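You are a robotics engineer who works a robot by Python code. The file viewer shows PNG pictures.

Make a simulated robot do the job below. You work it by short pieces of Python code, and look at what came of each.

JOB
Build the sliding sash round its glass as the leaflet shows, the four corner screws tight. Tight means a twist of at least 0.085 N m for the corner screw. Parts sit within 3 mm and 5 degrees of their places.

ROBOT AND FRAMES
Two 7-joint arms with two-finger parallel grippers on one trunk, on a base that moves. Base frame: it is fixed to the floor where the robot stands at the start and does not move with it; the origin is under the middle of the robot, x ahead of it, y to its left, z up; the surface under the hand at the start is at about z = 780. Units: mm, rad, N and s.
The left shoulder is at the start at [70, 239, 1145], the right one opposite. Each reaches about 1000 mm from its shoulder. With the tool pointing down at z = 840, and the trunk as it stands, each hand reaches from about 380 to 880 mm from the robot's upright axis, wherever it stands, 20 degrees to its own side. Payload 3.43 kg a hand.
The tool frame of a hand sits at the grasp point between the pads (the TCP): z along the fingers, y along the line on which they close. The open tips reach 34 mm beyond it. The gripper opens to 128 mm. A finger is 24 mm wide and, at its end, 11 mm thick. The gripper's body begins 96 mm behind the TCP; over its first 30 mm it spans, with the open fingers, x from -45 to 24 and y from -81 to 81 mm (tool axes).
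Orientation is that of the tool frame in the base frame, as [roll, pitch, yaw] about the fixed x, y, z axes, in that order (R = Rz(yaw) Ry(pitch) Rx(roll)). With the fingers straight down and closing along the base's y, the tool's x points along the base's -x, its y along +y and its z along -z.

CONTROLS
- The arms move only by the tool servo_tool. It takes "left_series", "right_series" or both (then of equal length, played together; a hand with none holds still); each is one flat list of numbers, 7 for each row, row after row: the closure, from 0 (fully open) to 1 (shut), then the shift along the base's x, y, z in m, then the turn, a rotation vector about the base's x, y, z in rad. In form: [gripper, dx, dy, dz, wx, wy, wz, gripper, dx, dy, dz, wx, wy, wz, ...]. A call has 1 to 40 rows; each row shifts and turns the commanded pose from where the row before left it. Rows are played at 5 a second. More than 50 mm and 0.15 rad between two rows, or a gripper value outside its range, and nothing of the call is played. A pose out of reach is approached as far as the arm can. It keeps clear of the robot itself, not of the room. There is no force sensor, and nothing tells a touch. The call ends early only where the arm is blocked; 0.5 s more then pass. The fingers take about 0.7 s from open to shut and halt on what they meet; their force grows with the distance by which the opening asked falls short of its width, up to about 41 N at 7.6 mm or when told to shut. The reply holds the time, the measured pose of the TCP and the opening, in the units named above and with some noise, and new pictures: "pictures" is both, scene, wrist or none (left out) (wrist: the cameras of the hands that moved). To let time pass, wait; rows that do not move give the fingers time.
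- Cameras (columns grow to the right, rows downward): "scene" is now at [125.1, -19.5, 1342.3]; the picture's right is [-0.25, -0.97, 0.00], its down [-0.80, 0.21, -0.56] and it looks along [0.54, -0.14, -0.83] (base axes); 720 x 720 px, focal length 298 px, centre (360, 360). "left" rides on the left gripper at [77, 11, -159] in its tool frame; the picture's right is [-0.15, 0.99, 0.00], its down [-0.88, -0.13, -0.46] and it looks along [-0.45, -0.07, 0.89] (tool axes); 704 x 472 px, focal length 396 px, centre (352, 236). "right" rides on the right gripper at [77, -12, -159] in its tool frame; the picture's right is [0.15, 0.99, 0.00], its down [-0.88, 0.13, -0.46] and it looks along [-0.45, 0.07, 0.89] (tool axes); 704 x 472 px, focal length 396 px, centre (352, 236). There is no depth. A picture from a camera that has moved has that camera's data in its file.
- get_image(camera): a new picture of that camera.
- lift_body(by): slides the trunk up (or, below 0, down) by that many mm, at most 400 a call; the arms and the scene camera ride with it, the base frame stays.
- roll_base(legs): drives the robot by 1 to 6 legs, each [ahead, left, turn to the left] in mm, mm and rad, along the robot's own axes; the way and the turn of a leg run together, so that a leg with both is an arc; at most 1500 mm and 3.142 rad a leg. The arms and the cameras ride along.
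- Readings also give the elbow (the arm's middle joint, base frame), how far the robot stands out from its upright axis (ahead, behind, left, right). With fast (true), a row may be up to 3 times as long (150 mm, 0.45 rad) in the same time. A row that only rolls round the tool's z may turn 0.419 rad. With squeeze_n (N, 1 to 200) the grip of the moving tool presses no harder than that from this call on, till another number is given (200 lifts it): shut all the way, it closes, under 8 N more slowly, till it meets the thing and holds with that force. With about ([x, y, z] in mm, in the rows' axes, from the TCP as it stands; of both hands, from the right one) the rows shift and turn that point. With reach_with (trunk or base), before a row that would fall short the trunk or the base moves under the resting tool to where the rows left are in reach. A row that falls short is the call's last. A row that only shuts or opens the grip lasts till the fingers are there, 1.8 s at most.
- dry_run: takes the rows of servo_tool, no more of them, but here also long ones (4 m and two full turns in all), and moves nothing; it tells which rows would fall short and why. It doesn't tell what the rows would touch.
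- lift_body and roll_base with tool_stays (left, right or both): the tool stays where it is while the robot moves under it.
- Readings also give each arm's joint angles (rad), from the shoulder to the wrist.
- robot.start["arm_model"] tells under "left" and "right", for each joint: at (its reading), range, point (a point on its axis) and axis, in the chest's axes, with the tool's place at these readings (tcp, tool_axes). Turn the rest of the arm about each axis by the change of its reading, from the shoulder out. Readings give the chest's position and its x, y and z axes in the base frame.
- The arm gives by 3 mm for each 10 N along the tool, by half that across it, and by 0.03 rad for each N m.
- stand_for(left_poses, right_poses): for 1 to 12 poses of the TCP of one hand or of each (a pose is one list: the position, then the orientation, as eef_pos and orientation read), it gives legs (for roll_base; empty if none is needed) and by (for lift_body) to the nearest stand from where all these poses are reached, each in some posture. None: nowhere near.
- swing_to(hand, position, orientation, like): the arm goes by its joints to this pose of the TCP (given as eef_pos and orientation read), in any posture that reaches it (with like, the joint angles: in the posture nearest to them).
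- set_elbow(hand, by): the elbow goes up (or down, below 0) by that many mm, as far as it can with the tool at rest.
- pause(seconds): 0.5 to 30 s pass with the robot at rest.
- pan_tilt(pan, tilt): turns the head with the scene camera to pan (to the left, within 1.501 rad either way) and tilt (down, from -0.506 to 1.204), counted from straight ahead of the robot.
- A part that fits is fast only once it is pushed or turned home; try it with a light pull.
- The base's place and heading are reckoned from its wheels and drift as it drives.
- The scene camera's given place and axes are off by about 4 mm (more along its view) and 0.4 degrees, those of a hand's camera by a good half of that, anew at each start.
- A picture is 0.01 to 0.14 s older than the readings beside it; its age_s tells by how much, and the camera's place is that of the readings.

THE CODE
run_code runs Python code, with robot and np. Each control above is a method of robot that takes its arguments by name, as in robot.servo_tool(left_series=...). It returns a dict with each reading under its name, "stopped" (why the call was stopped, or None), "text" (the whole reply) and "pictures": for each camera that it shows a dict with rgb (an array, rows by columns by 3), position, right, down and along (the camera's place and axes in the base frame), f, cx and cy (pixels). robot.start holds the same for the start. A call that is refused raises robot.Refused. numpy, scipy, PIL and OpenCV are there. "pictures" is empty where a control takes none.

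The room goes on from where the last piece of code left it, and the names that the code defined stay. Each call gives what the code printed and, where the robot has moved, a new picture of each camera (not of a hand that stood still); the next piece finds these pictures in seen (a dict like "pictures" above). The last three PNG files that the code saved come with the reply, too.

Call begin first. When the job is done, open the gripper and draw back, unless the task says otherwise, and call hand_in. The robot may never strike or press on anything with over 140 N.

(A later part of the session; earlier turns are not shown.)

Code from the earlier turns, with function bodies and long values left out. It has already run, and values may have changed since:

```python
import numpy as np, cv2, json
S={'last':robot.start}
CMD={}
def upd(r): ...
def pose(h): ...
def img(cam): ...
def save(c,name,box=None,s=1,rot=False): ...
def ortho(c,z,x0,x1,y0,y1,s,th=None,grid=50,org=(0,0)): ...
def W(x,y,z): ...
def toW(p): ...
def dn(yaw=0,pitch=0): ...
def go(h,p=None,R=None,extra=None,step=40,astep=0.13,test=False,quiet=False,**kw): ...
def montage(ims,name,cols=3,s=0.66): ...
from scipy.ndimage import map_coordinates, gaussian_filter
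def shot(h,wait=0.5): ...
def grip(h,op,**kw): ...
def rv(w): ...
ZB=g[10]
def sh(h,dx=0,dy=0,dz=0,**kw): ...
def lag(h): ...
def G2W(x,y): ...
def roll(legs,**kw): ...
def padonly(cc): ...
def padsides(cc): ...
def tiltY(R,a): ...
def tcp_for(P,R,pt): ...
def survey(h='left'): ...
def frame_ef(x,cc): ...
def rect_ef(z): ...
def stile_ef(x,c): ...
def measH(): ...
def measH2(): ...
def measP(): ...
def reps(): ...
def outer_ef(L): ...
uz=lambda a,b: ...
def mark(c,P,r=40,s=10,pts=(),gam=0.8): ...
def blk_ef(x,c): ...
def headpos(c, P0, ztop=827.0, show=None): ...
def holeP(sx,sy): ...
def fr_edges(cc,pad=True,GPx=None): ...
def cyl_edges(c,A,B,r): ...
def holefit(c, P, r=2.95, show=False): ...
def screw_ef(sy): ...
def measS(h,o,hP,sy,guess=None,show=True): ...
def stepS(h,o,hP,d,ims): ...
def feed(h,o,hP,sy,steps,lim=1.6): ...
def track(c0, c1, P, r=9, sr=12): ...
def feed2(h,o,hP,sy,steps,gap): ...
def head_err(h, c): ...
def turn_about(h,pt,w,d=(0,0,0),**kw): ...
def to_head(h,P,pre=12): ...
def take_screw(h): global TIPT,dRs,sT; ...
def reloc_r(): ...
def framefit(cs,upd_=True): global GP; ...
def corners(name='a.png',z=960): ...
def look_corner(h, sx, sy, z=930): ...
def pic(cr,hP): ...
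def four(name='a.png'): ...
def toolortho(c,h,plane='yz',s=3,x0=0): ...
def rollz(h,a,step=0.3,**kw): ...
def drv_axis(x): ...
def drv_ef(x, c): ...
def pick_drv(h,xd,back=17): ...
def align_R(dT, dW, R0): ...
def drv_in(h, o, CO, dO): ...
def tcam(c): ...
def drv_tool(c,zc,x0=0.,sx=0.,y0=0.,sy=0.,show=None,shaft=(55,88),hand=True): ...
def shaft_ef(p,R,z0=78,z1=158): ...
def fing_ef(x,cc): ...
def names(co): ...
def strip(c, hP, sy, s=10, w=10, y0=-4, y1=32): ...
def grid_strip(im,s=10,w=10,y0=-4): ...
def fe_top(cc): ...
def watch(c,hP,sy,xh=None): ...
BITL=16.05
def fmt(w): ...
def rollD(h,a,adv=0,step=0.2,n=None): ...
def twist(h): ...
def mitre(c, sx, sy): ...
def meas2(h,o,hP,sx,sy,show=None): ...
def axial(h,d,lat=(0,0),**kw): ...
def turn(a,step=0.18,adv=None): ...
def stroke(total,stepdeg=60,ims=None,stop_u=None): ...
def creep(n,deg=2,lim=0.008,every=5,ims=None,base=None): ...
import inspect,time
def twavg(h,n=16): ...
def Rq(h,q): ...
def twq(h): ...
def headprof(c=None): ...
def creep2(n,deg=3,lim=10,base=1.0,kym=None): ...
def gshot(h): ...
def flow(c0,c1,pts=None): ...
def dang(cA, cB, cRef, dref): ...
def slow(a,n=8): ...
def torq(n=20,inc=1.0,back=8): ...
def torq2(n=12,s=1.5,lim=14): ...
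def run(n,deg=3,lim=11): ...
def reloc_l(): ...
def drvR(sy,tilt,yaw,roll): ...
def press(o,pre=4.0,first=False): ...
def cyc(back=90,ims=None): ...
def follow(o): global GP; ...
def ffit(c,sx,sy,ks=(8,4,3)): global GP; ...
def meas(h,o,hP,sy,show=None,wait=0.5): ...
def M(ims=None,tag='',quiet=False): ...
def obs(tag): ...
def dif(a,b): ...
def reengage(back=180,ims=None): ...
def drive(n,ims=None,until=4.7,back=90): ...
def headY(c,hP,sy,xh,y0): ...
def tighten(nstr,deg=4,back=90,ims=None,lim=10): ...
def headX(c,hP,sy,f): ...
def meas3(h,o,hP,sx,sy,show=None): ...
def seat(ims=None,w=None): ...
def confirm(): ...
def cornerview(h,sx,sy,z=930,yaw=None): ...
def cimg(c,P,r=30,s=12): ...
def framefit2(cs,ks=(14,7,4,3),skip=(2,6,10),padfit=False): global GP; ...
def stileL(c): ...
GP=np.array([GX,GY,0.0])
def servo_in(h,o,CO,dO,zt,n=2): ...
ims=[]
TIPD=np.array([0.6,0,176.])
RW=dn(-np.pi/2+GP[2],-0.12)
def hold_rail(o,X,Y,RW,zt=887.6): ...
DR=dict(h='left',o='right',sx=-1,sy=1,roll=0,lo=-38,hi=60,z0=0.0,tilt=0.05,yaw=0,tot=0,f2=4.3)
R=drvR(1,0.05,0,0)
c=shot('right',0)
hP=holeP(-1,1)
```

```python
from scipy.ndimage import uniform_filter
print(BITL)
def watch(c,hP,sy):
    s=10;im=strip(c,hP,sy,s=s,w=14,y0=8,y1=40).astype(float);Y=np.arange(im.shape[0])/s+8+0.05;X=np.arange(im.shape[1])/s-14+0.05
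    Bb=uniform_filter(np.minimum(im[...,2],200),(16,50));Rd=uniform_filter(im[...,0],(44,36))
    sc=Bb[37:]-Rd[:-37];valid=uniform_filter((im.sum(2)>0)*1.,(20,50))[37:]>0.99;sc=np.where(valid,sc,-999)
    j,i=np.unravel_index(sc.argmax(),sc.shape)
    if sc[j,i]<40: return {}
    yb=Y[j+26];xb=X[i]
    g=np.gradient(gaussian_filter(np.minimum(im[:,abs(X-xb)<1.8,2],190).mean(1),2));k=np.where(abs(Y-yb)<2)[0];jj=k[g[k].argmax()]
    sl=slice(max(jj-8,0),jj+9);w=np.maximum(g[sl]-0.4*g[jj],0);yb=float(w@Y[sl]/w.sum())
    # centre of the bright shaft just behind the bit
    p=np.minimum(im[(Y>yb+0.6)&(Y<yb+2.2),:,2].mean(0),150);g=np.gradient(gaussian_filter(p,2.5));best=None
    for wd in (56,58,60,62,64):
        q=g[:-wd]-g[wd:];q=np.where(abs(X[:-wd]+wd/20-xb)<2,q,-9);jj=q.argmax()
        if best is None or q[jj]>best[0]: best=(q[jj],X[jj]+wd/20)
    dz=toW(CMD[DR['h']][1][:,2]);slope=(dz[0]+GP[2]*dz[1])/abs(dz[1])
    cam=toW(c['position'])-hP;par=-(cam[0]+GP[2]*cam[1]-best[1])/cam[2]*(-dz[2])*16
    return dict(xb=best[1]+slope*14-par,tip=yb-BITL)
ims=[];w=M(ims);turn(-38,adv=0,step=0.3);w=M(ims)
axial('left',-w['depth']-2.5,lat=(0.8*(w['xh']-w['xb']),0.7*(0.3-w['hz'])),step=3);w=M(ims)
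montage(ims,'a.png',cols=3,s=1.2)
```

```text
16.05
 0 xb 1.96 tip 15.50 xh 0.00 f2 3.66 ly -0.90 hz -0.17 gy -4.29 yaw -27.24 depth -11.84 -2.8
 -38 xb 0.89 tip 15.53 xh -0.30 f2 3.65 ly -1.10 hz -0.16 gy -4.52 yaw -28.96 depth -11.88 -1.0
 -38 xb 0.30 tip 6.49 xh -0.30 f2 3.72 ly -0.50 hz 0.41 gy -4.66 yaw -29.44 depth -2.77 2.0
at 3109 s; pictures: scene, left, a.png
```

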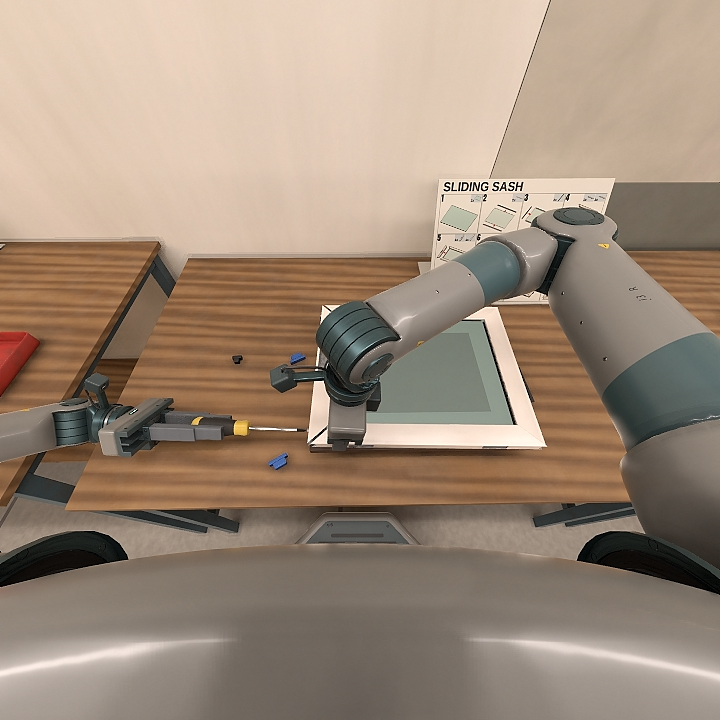

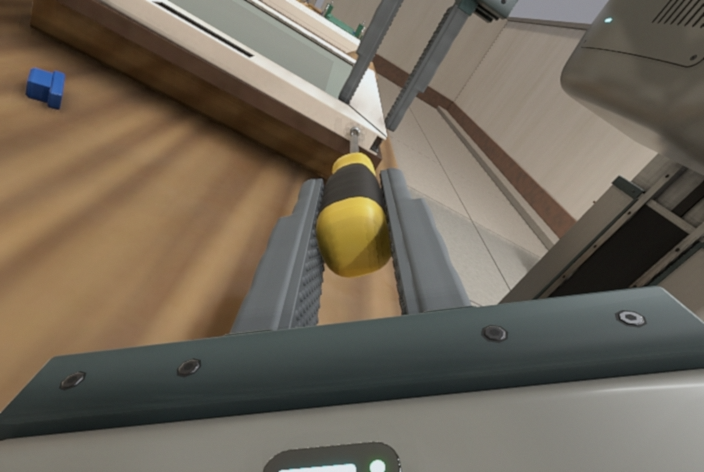

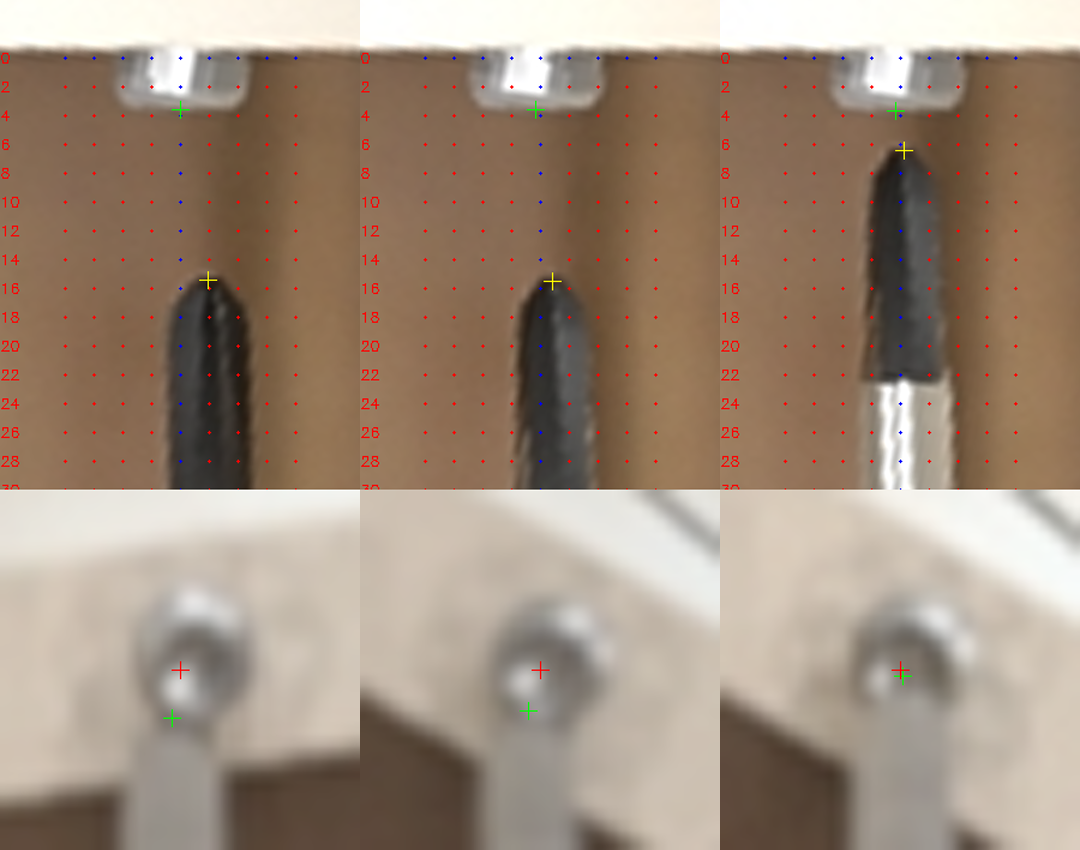

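```python
def find_cross(ims=None,w=None):
    h=DR['h']
    if w is None: w=M()
    axial(h,2.6-w['depth']+1.8,lat=(0.6*(w['xh']-w['xb']),0),step=2);w=M(ims)
    for i in range(12):
        if w['depth']>3.2: return w
        if w['depth']<2.1: axial(h,0.8)
        turn(8,adv=0);w=M(ims)
    return w
ims=[]
w=find_cross(ims,w);montage(ims[-10:],'a.png',cols=5,s=1)
```

```text
-38 xb -2.04 tip 0.96 xh -2.20 f2 3.50 ly -0.30 hz 0.13 gy -4.87 yaw -33.35 depth 2.54 1.1
 -30 xb -0.74 tip 1.03 xh -0.90 f2 3.41 ly -0.10 hz 0.47 gy -4.69 yaw -33.74 depth 2.38 -7.4
 -22 xb 1.35 tip 1.30 xh 1.10 f2 3.62 ly -0.30 hz 0.30 gy -5.98 yaw -32.87 depth 2.32 0.7
 -14 xb 0.26 tip 1.57 xh 0.10 f2 3.68 ly -1.40 hz -0.03 gy -6.82 yaw -33.65 depth 2.12 -1.8
 -6 xb 1.61 tip 2.74 xh 0.80 f2 3.68 ly -1.10 hz -0.50 gy -7.36 yaw -30.23 depth 0.94 -2.3
 2 xb -0.11 tip 2.57 xh -0.70 f2 3.60 ly -1.70 hz -0.54 gy -7.82 yaw -28.62 depth 1.03 -2.5
 10 xb -0.28 tip 1.98 xh -0.50 f2 3.69 ly -1.00 hz -0.89 gy -8.49 yaw -30.37 depth 1.71 1.4
 18 xb 0.91 tip 1.17 xh 0.80 f2 3.55 ly -0.80 hz -0.08 gy -8.79 yaw -30.15 depth 2.38 -0.4
 26 xb 0.55 tip 1.41 xh 0.00 f2 3.66 ly -0.60 hz 0.10 gy -9.26 yaw -32.88 depth 2.25 0.9
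 34 xb 1.15 tip 1.49 xh 0.10 f2 3.68 ly -1.20 hz 0.54 gy -9.35 yaw -32.96 depth 2.19 -1.2
 42 xb -0.81 tip 0.97 xh -0.90 f2 3.42 ly -1.30 hz 0.06 gy -9.45 yaw -35.76 depth 2.44 0.5
 50 xb 1.81 tip 1.48 xh 1.10 f2 3.67 ly -1.60 hz -0.80 gy -9.21 yaw -30.45 depth 2.19 -4.8
 58 xb -0.04 tip 1.27 xh -0.60 f2 3.53 ly -1.40 hz -0.36 gy -9.51 yaw -33.54 depth 2.26 -3.1
at 3141 s; pictures: scene, left, a.png
```

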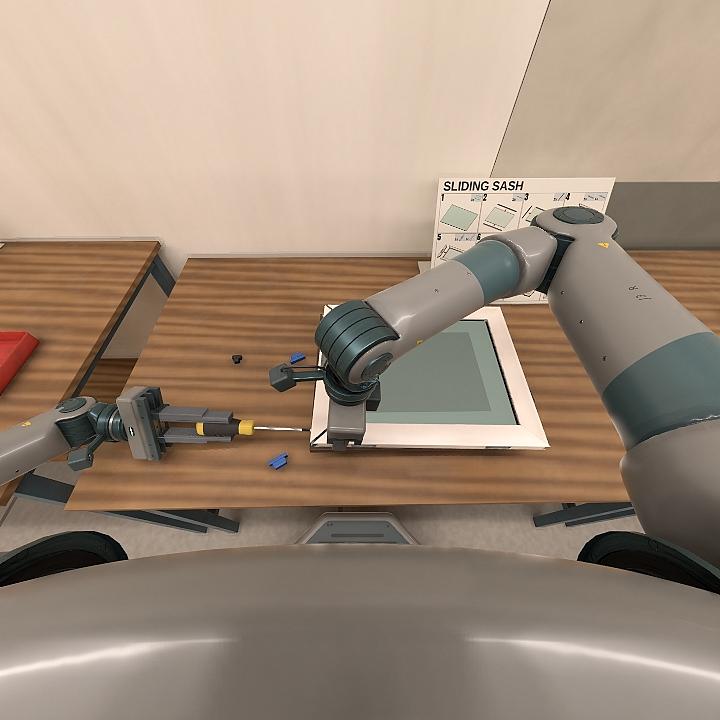

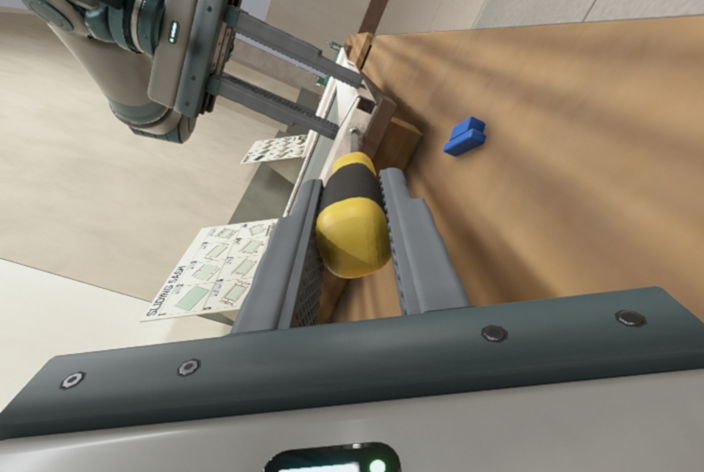

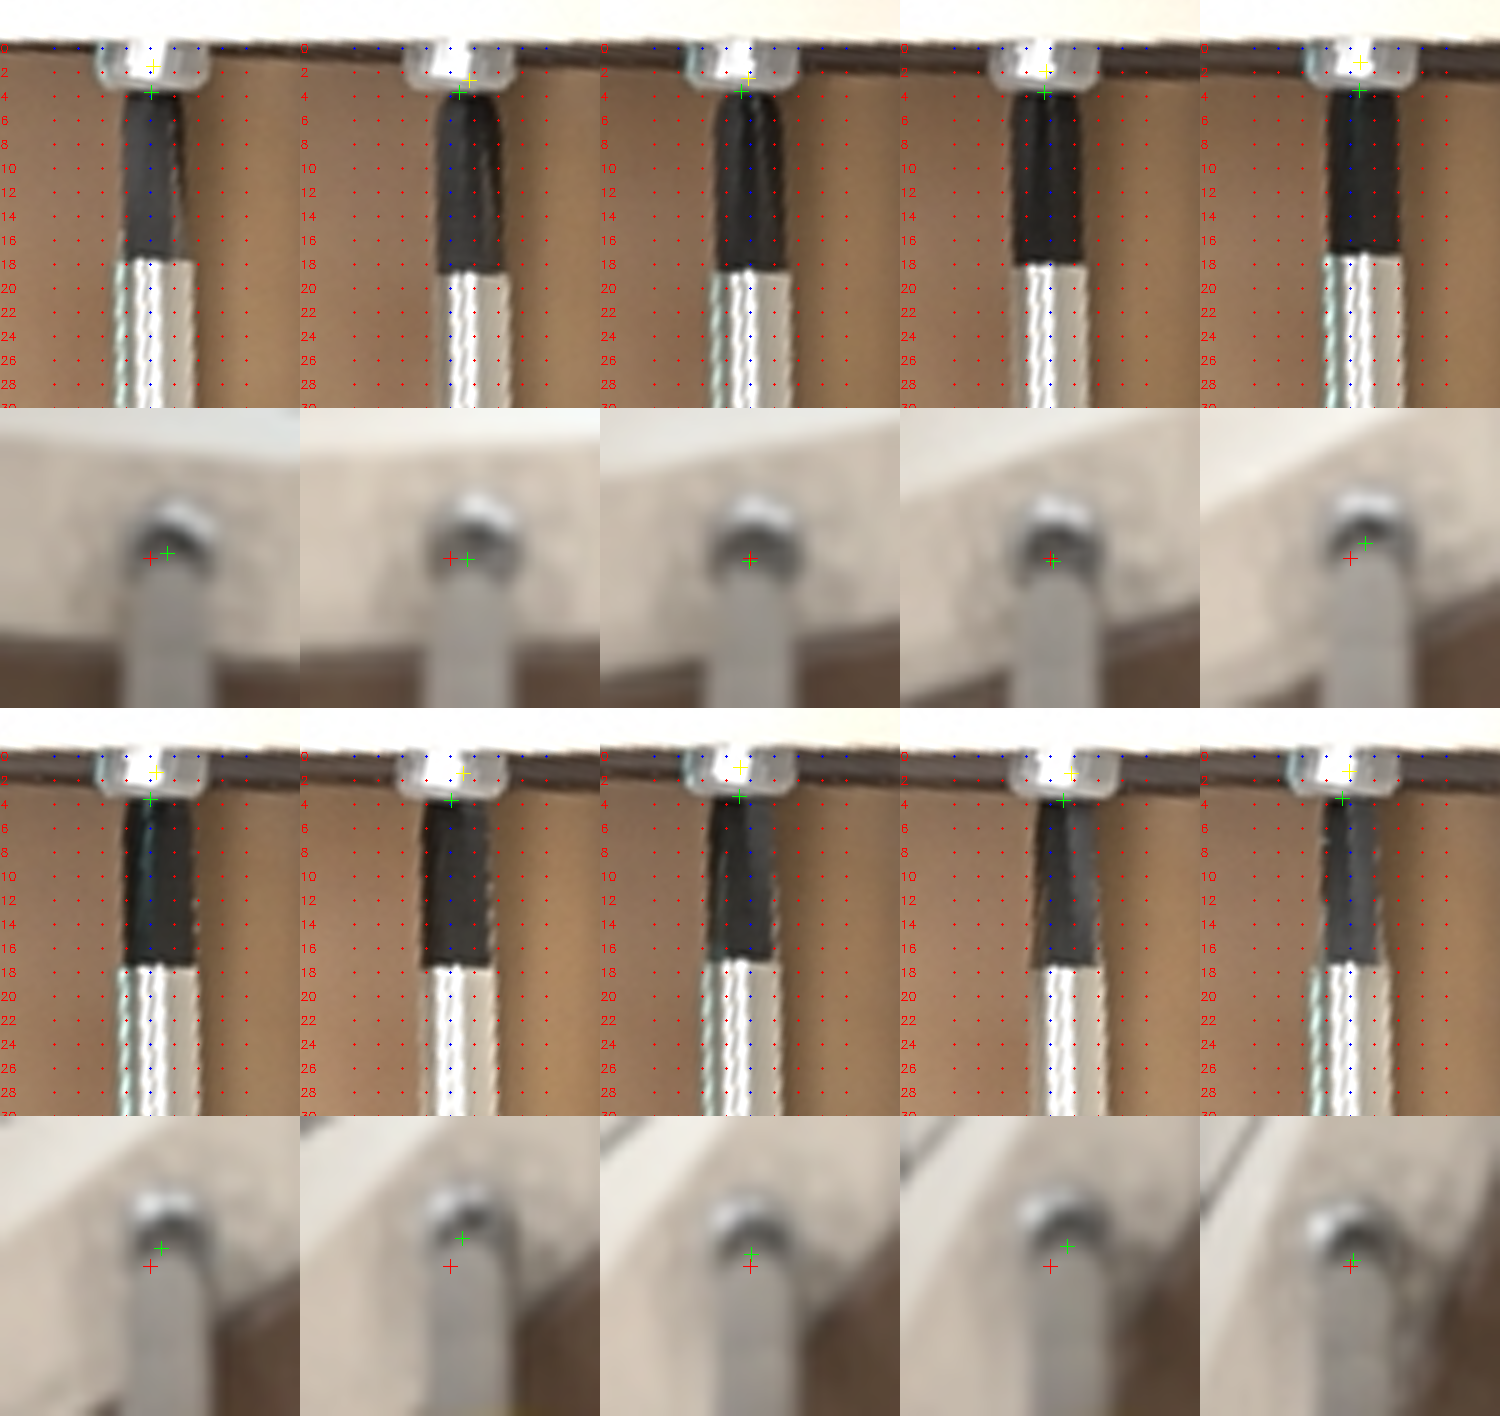

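```python
bs=[]
for i in range(8):
    c=shot('right',0.5 if i else 0);bs.append(c)
print(S['last']['right_opening'],lag('right'),toW(pose('right')[0]))
g=[cv2.cvtColor(c['rgb'],cv2.COLOR_RGB2GRAY).astype(float) for c in bs];g=[x/x[20:60,480:700].mean()*100 for x in g]
sd=np.std(g,0);save(np.clip(sd*6,0,255).astype(np.uint8)[:300,250:],'a.png',s=3)
save(bs[-1],'b.png',box=(250,0,704,300),s=3)
```

```text
40.0 [ 1.3  0.5 -0.6] [296.6948 132.8097 888.3   ]
at 3149 s; pictures: scene, a.png, b.png
```

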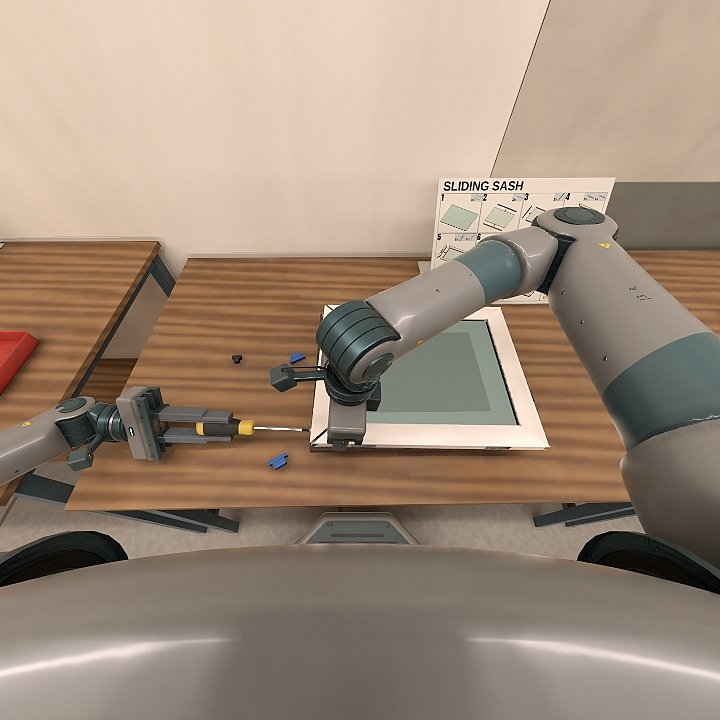

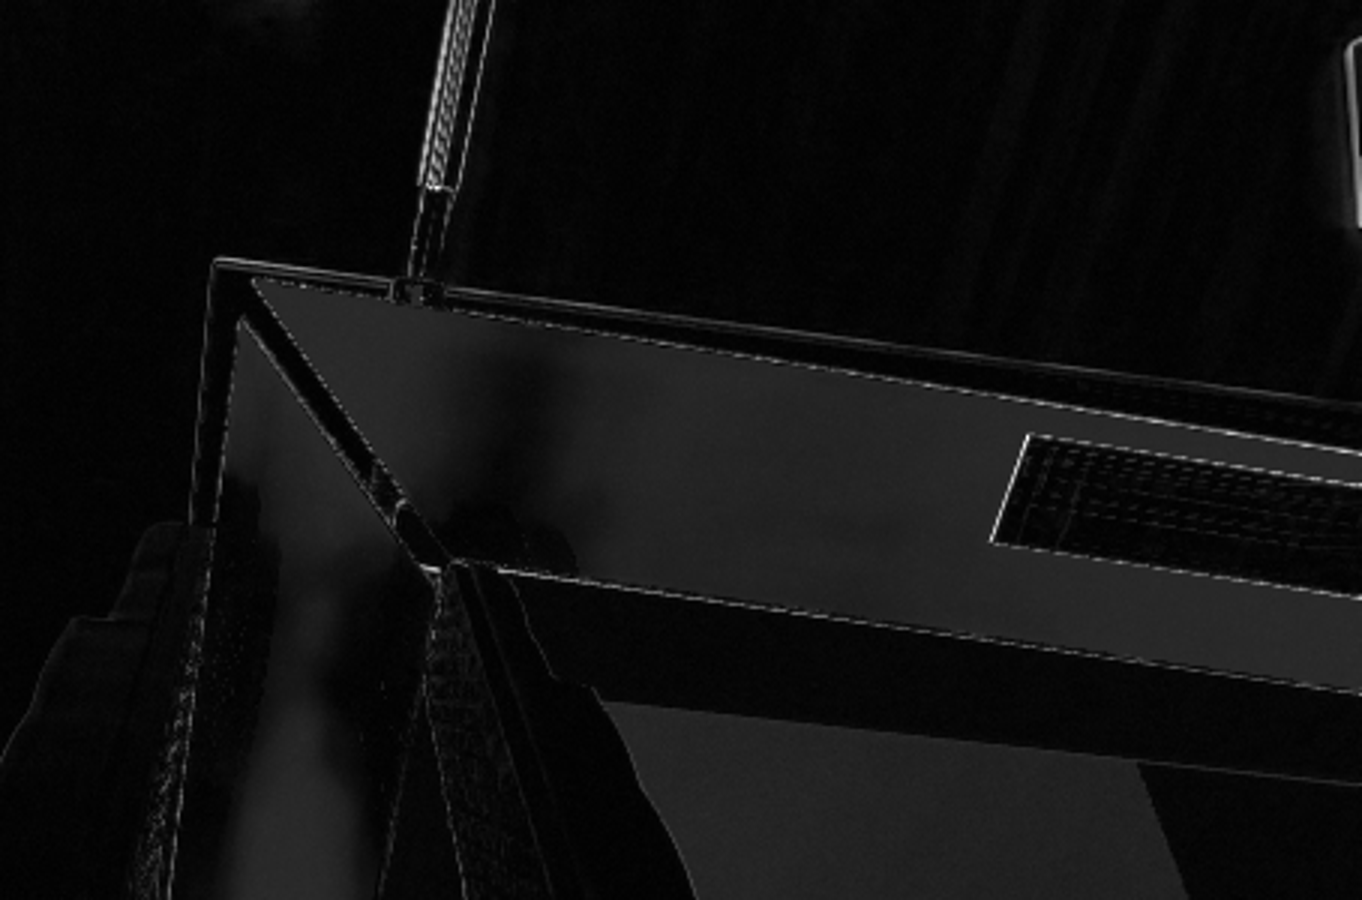

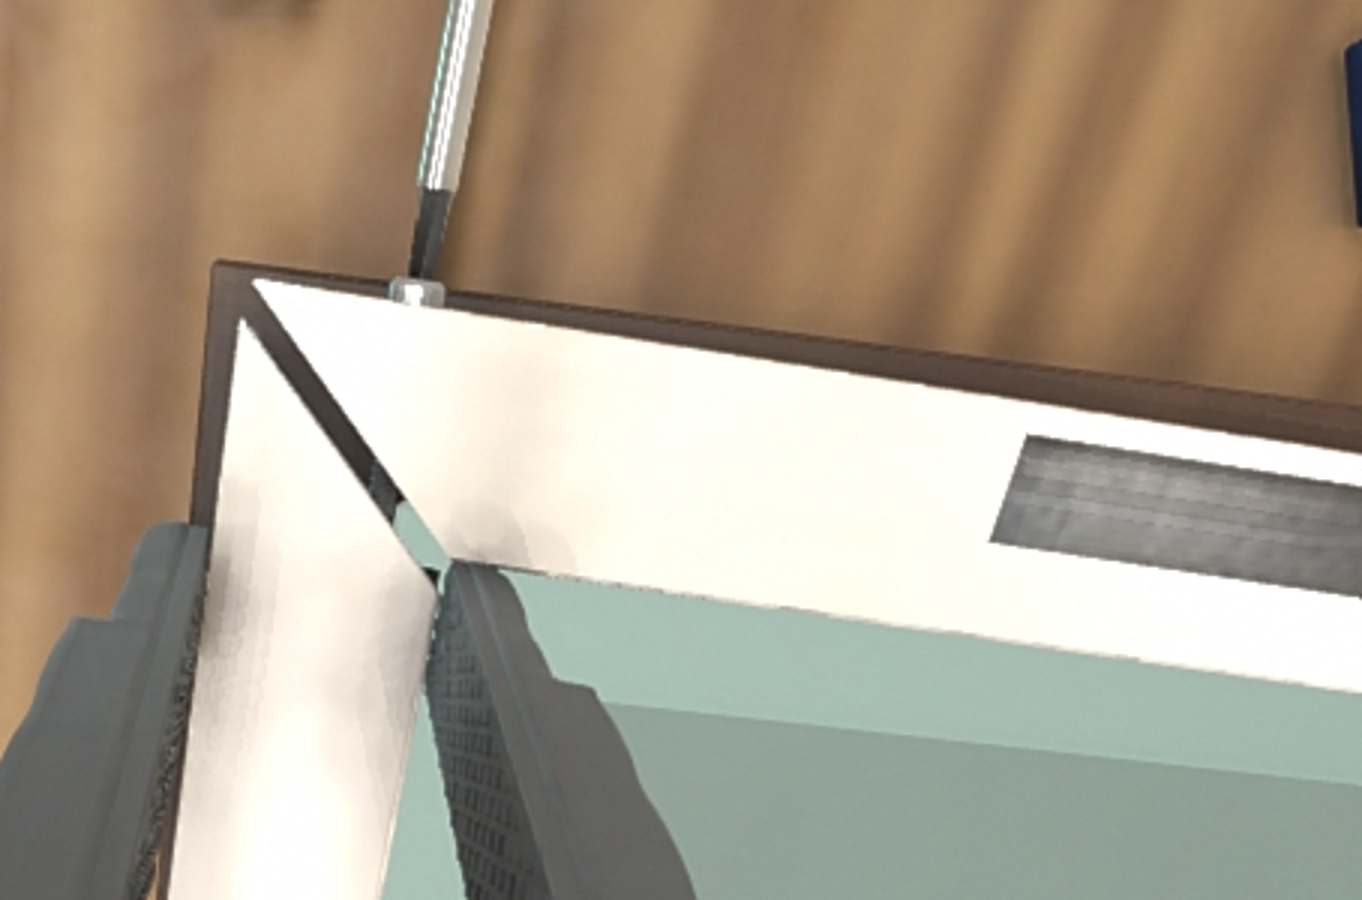

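```python
axial('left',-5,step=4);turn(-96,adv=0,step=0.3);w=M()
axial('left',-w['depth']-1.0,lat=(0.7*(w['xh']-w['xb']),0.7*(0.2-w['hz'])),step=3);w=M()
def find_cross(ims=None,w=None):
    h=DR['h']
    if w is None: w=M()
    axial(h,2.6-w['depth']+2.8,lat=(0.6*(w['xh']-w['xb']),0),step=2);w=M(ims)
    for i in range(10):
        if w['depth']>3.1: return w
        if w['depth']<2.2: axial(h,1.0)
        turn(10,adv=0);w=M(ims)
    return w
ims=[];w=find_cross(ims,w);montage(ims[-10:],'a.png',cols=5,s=1)
```

```text
-38 xb 0.41 tip 6.32 xh -0.70 f2 3.55 ly -0.70 hz 0.35 gy -9.49 yaw -37.37 depth -2.77 -1.0
 -38 xb 0.37 tip 4.57 xh 0.10 f2 3.73 ly -0.50 hz 0.03 gy -9.09 yaw -33.93 depth -0.83 -1.0
 -38 xb 0.53 tip 1.13 xh 0.50 f2 3.67 ly -0.30 hz -0.95 gy -9.68 yaw -31.68 depth 2.53 -2.6
 -28 xb 1.40 tip 1.12 xh 0.70 f2 3.63 ly 0.60 hz -0.65 gy -9.57 yaw -29.56 depth 2.51 -0.5
 -18 xb 1.14 tip 1.21 xh 0.30 f2 3.68 ly 0.40 hz -0.63 gy -10.32 yaw -32.10 depth 2.47 -0.6
 -8 xb -0.69 tip 1.23 xh -1.00 f2 3.66 ly 0.80 hz -0.50 gy -11.15 yaw -37.24 depth 2.43 1.2
 2 xb 0.01 tip 0.17 xh -0.20 f2 3.60 ly 1.00 hz -0.63 gy -10.54 yaw -37.38 depth 3.43 -2.3
at 3168 s; pictures: scene, left, a.png
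```

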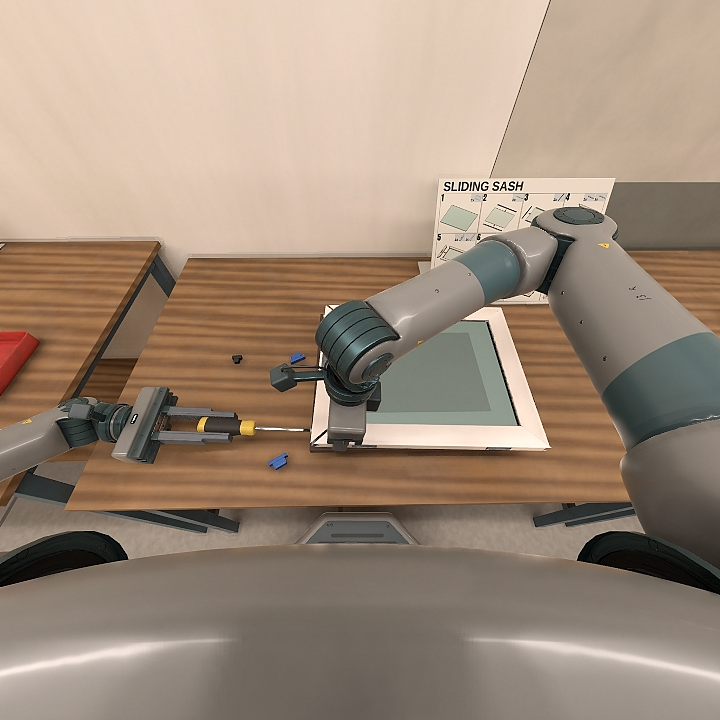

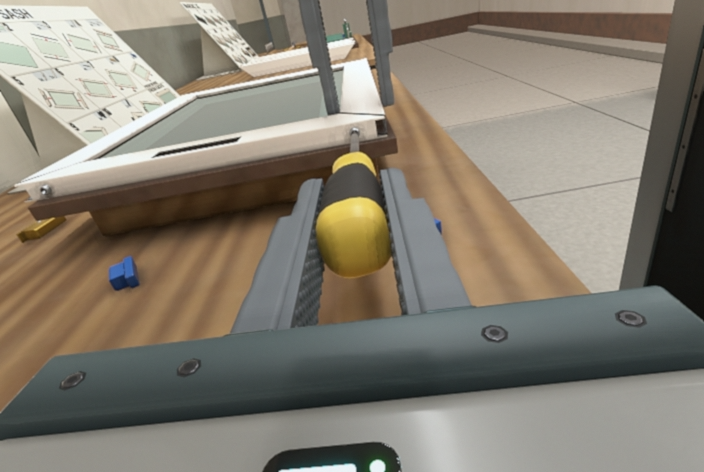

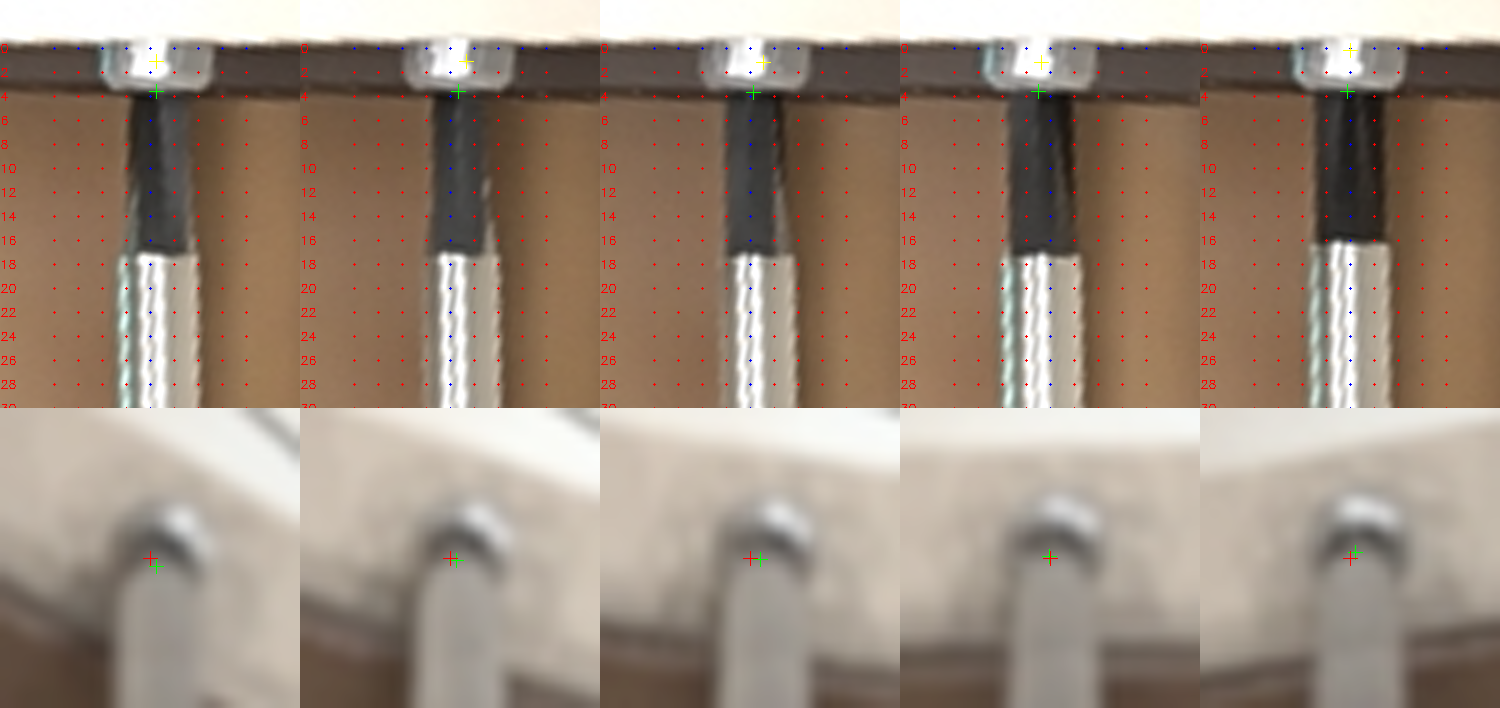

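```python
DR['z0']=-0.3;PRE=2.0
def seat(ims=None,w=None):
    h=DR['h']
    if w is None: w=M(quiet=True)
    for i in range(3):
        ex,ez=w['xh']-w['xb']+DR.get('x0',0),DR['z0']+0.05*(3-w['depth'])-w['hz']
        assert abs(ex)<5.5 and abs(ez)<4,(ex,ez)
        if max(abs(ex),abs(ez))<0.9 and w['depth']>-3.5: break
        axial(h,max(-w['depth']-1.0,0.01),lat=(0.7*ex,0.7*ez));w=M(tag=' mid',quiet=True)
    axial(h,3.5-w['depth']+PRE,lat=(0.5*(w['xh']-w['xb']+DR.get('x0',0)),0),step=2);w=M(ims,tag=' in ')
    for a in (0,8,8,8,8,8,8,8,8,8,8):
        if w['depth']>=3.1: break
        if a==0 or w['depth']<2.2: axial(h,1.2)
        if a: turn(a,adv=0)
        w=M(ims,tag=' fix')
    assert w['depth']>=3.1
    return w
def gapim(sx,sy):
    c=shot(DR['o'],0);P=G2W(150*sx,190*sy);return ortho(c,ZB+18,P[0]-30,P[0]+30,P[1]-30,P[1]+30,6,grid=10)
def drive(n,ims=None,back=98):
    for i in range(n):
        r0=DR['roll']
        if DR['roll']>DR['hi']-1: w=reengage(back);r0=DR['roll']+8
        a=DR['hi']-DR['roll'];w=stroke(a,stepdeg=100);DR['tot']+=DR['hi']-r0
        if ims is not None: ims.append(gapim(DR['sx'],DR['sy']))
        assert w['depth']>2.8
    return w
DR['x0']=0.3
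t0=time.time();ims=[]
try: w=drive(10,ims)
finally: print(time.time()-t0,DR['tot']);montage(ims,'a.png',cols=4,s=1)
```

```text
turn 60 xb -0.80 tip -0.31 xh -0.90 f2 3.18 ly 1.30 hz -0.81 gy -9.72 yaw -36.49 depth 3.48 3.2
 in  -38 xb 0.50 tip 0.17 xh 0.40 f2 3.59 ly 0.60 hz -1.22 gy -10.77 yaw -36.67 depth 3.42 -1.8
turn 60 xb 0.97 tip 0.14 xh 0.80 f2 3.58 ly -0.40 hz -0.67 gy -10.69 yaw -34.36 depth 3.43 2.1
 in  -38 xb -0.90 tip 0.31 xh -0.80 f2 3.72 ly -0.90 hz -1.20 gy -10.90 yaw -36.05 depth 3.41 2.0
turn 60 xb 0.44 tip 0.44 xh 0.40 f2 3.87 ly -0.50 hz -0.89 gy -9.96 yaw -32.01 depth 3.43 -2.3
 in  -38 xb -1.18 tip 0.16 xh -1.10 f2 3.60 ly -1.00 hz -1.14 gy -9.79 yaw -30.36 depth 3.44 0.2
turn 60 xb -0.19 tip 0.15 xh -0.30 f2 3.57 ly -0.70 hz -0.98 gy -9.81 yaw -30.17 depth 3.42 2.9
 in  -38 xb 0.35 tip 0.25 xh 0.40 f2 3.64 ly -1.60 hz -0.67 gy -9.75 yaw -33.03 depth 3.39 1.4
turn 60 xb 2.86 tip 0.08 xh 2.10 f2 3.41 ly -2.00 hz -0.88 gy -10.66 yaw -34.20 depth 3.34 4.9
 in  -38 xb -1.27 tip -0.14 xh -1.20 f2 3.33 ly -2.30 hz -1.07 gy -8.97 yaw -31.23 depth 3.47 1.2
turn 60 xb 0.33 tip 0.10 xh -0.00 f2 3.43 ly -3.40 hz -0.85 gy -9.48 yaw -31.47 depth 3.33 2.9
 in  -38 xb 1.70 tip -0.18 xh 1.20 f2 3.04 ly -2.70 hz -1.45 gy -9.29 yaw -29.37 depth 3.23 0.6
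turn 60 xb 1.03 tip -0.20 xh 0.30 f2 3.07 ly -1.10 hz -0.98 gy -9.57 yaw -31.33 depth 3.27 3.7
 in  -38 xb 2.02 tip 0.15 xh 1.40 f2 3.38 ly -3.40 hz -1.29 gy -9.81 yaw -30.61 depth 3.23 3.8
turn 60 xb 0.43 tip 0.07 xh 0.30 f2 3.47 ly -3.10 hz -1.18 gy -10.45 yaw -31.43 depth 3.40 2.5
 in  -38 xb -1.20 tip 0.46 xh -1.30 f2 3.67 ly -2.40 hz -1.14 gy -10.77 yaw -29.14 depth 3.20 3.5
turn 60 xb 2.47 tip 0.03 xh 1.80 f2 3.41 ly -3.00 hz -1.35 gy -10.09 yaw -27.31 depth 3.37 3.6
 in  -38 xb 1.18 tip -0.05 xh 0.50 f2 3.25 ly -3.50 hz -1.13 gy -8.24 yaw -27.77 depth 3.31 1.7
turn 60 xb -0.04 tip -0.24 xh -0.20 f2 3.05 ly -2.60 hz -1.25 gy -7.68 yaw -26.36 depth 3.28 1.6
539.8204233646393 868
at 3277 s; pictures: scene, left, a.png
```

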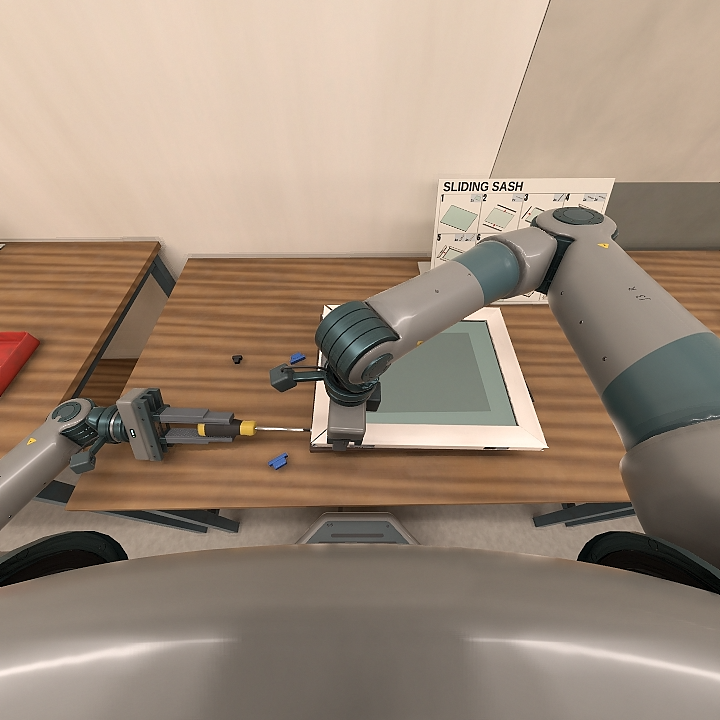

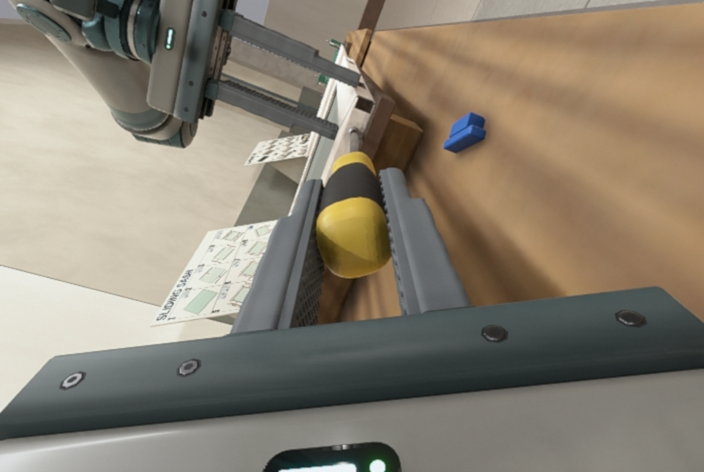

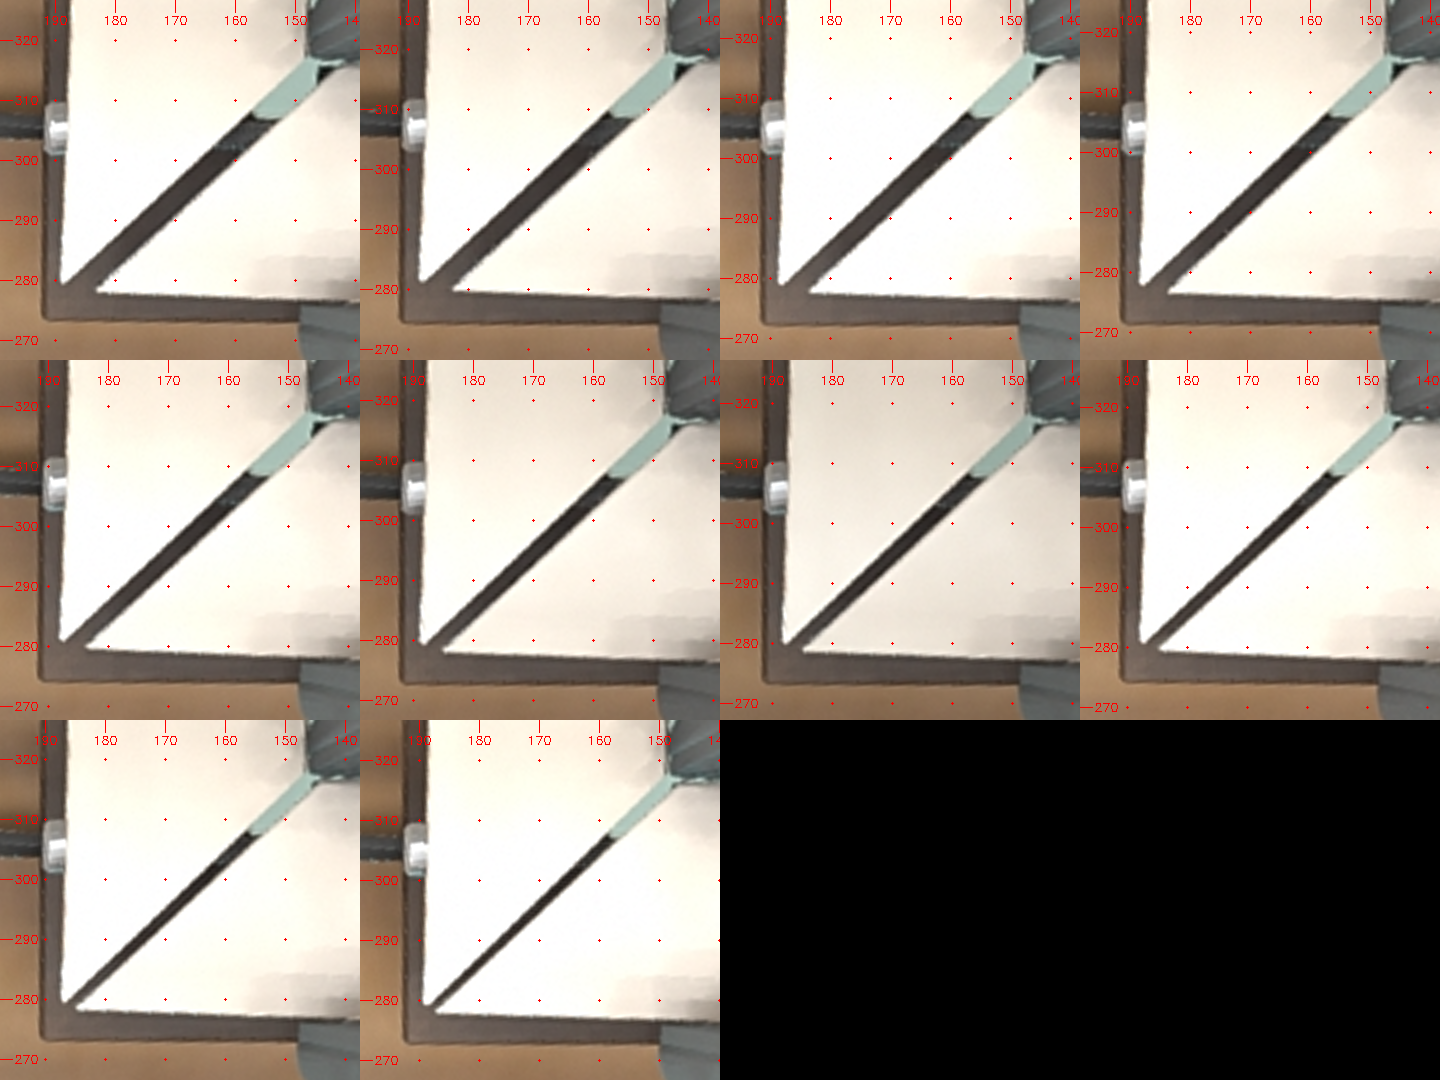

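```python
t0=time.time();ims=[]
try: w=drive(5,ims)
finally: print(time.time()-t0,DR['tot']);montage(ims,'a.png',cols=3,s=1.2)
s=img('scene')
```

```text
in  -38 xb -0.15 tip -0.06 xh -0.10 f2 3.38 ly -4.00 hz -1.22 gy -8.67 yaw -25.79 depth 3.44 3.6
turn 60 xb 1.53 tip 0.21 xh 0.80 f2 3.46 ly -3.80 hz -1.39 gy -8.63 yaw -24.22 depth 3.25 6.6
 in  -38 xb -0.11 tip 0.02 xh -0.10 f2 3.34 ly -5.60 hz -0.80 gy -7.91 yaw -21.16 depth 3.32 3.8
turn 60 xb 2.03 tip -0.04 xh 1.70 f2 3.34 ly -4.10 hz -1.09 gy -8.19 yaw -24.14 depth 3.39 0.6
 in  -38 xb 2.65 tip 0.07 xh 2.10 f2 3.59 ly -5.80 hz -1.42 gy -7.10 yaw -18.86 depth 3.53 1.5
turn 60 xb 0.44 tip 0.30 xh 0.30 f2 3.52 ly -4.80 hz -1.09 gy -6.64 yaw -18.18 depth 3.22 3.5
 in  -38 xb 0.66 tip 0.04 xh -0.10 f2 3.39 ly -5.90 hz -1.74 gy -10.16 yaw -19.29 depth 3.35 3.4
turn 60 xb -0.39 tip -0.23 xh -0.40 f2 3.24 ly -5.60 hz -1.49 gy -8.06 yaw -15.34 depth 3.47 4.7
 in  -38 xb 0.82 tip 0.22 xh 0.90 f2 3.57 ly -5.60 hz -1.19 gy -8.26 yaw -16.52 depth 3.34 4.6
turn 60 xb 1.98 tip -0.19 xh 1.40 f2 3.31 ly -6.70 hz -1.60 gy -7.71 yaw -14.05 depth 3.49 6.3
263.6077229976654 1318
at 3338 s; pictures: scene, a.png
```

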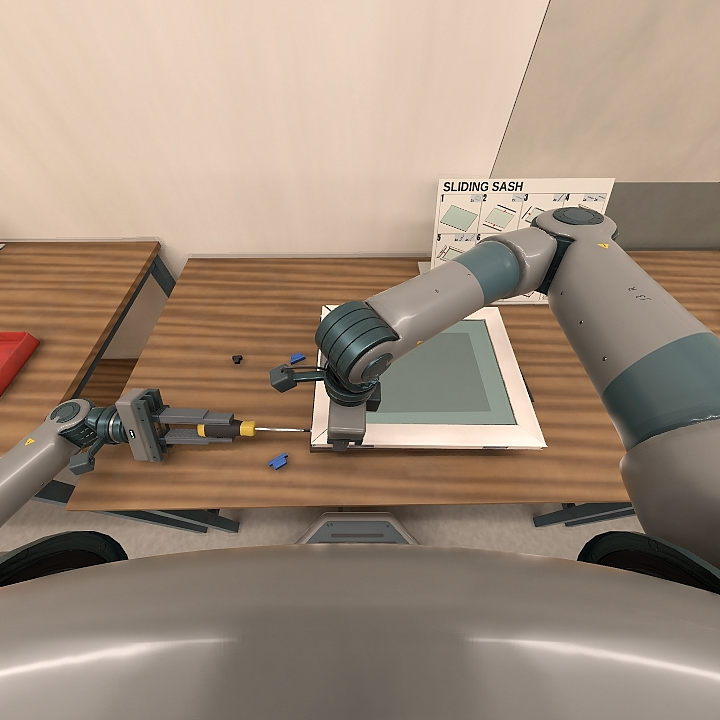

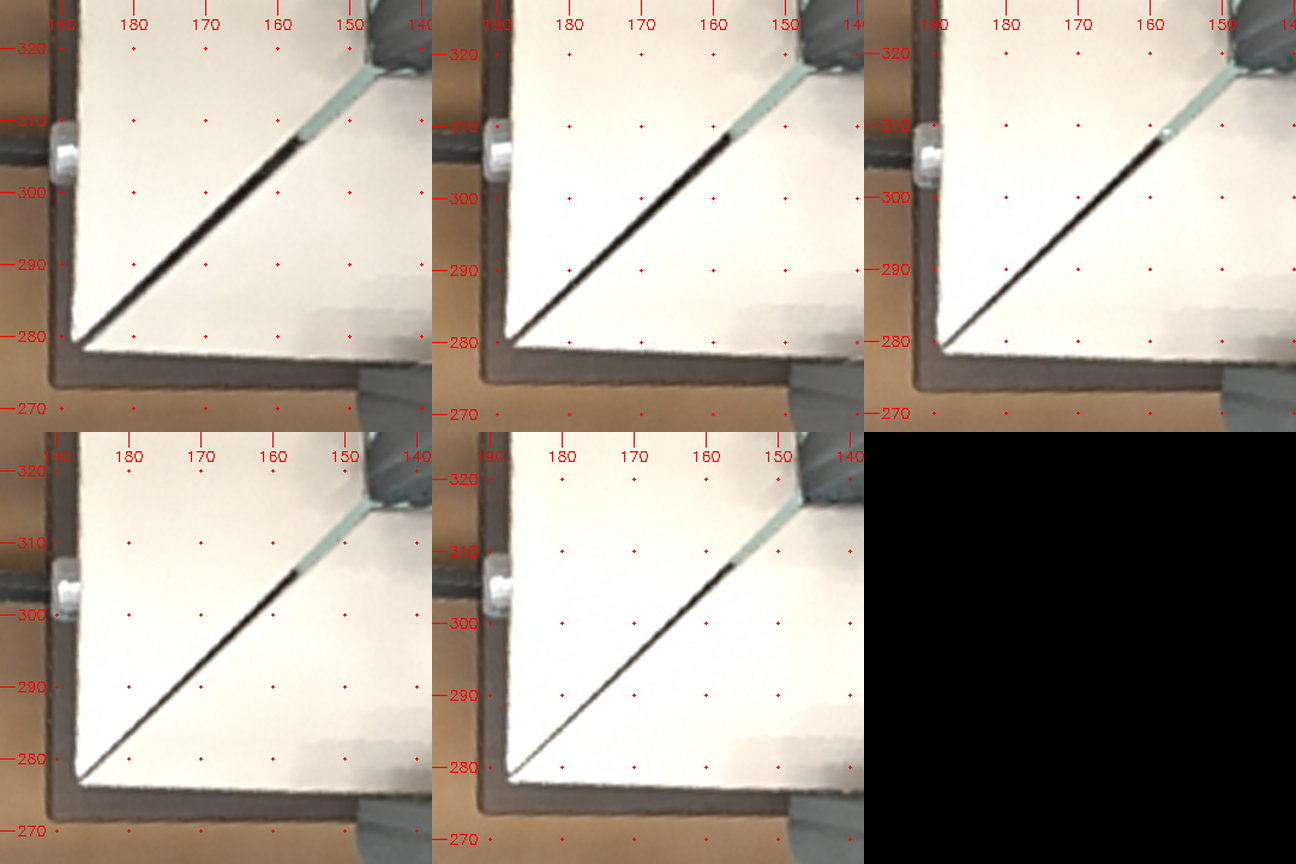

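```python
DRNL=dict(DR)
axial('left',-8,step=4);axial('left',-25,step=12);turn(-DR['roll'],adv=0,step=0.3);sh('left',0,0,50,quiet=True)
grip('right',56,squeeze_n=200);sh('right',0,-6,45,quiet=True,step=15)
go('right',W(*G2W(150.5,135),930),dn(-np.pi/2,-0.12),extra=0);c2=shot('right')
hP=holeP(1,1);R=dn(np.pi/2-0.03,0.05-np.pi/2)
go('left',tcp_for(hP+[0,50,50],R,TIPD),R,extra=0)
save(ortho(c2,ZB+18,530,650,100,230,7,grid=10),'a.png')
```

```text
right W [596.3 108.6 929.3] err [ 0.2 -0.1 -0.7] [0.001 0.005 0.003] q [ 1.53  0.29 -1.52  1.56 -1.57  1.5  -0.33] t 3348.7
left W [604.9 402.3 907.8] err [11.9 -7.3  1.1] [ 0.003 -0.004  0.002] q [ 0.66  0.77 -0.51  1.15 -0.74  1.55 -1.56] t 3351.5
at 3351 s; pictures: scene, right, left, a.png
```

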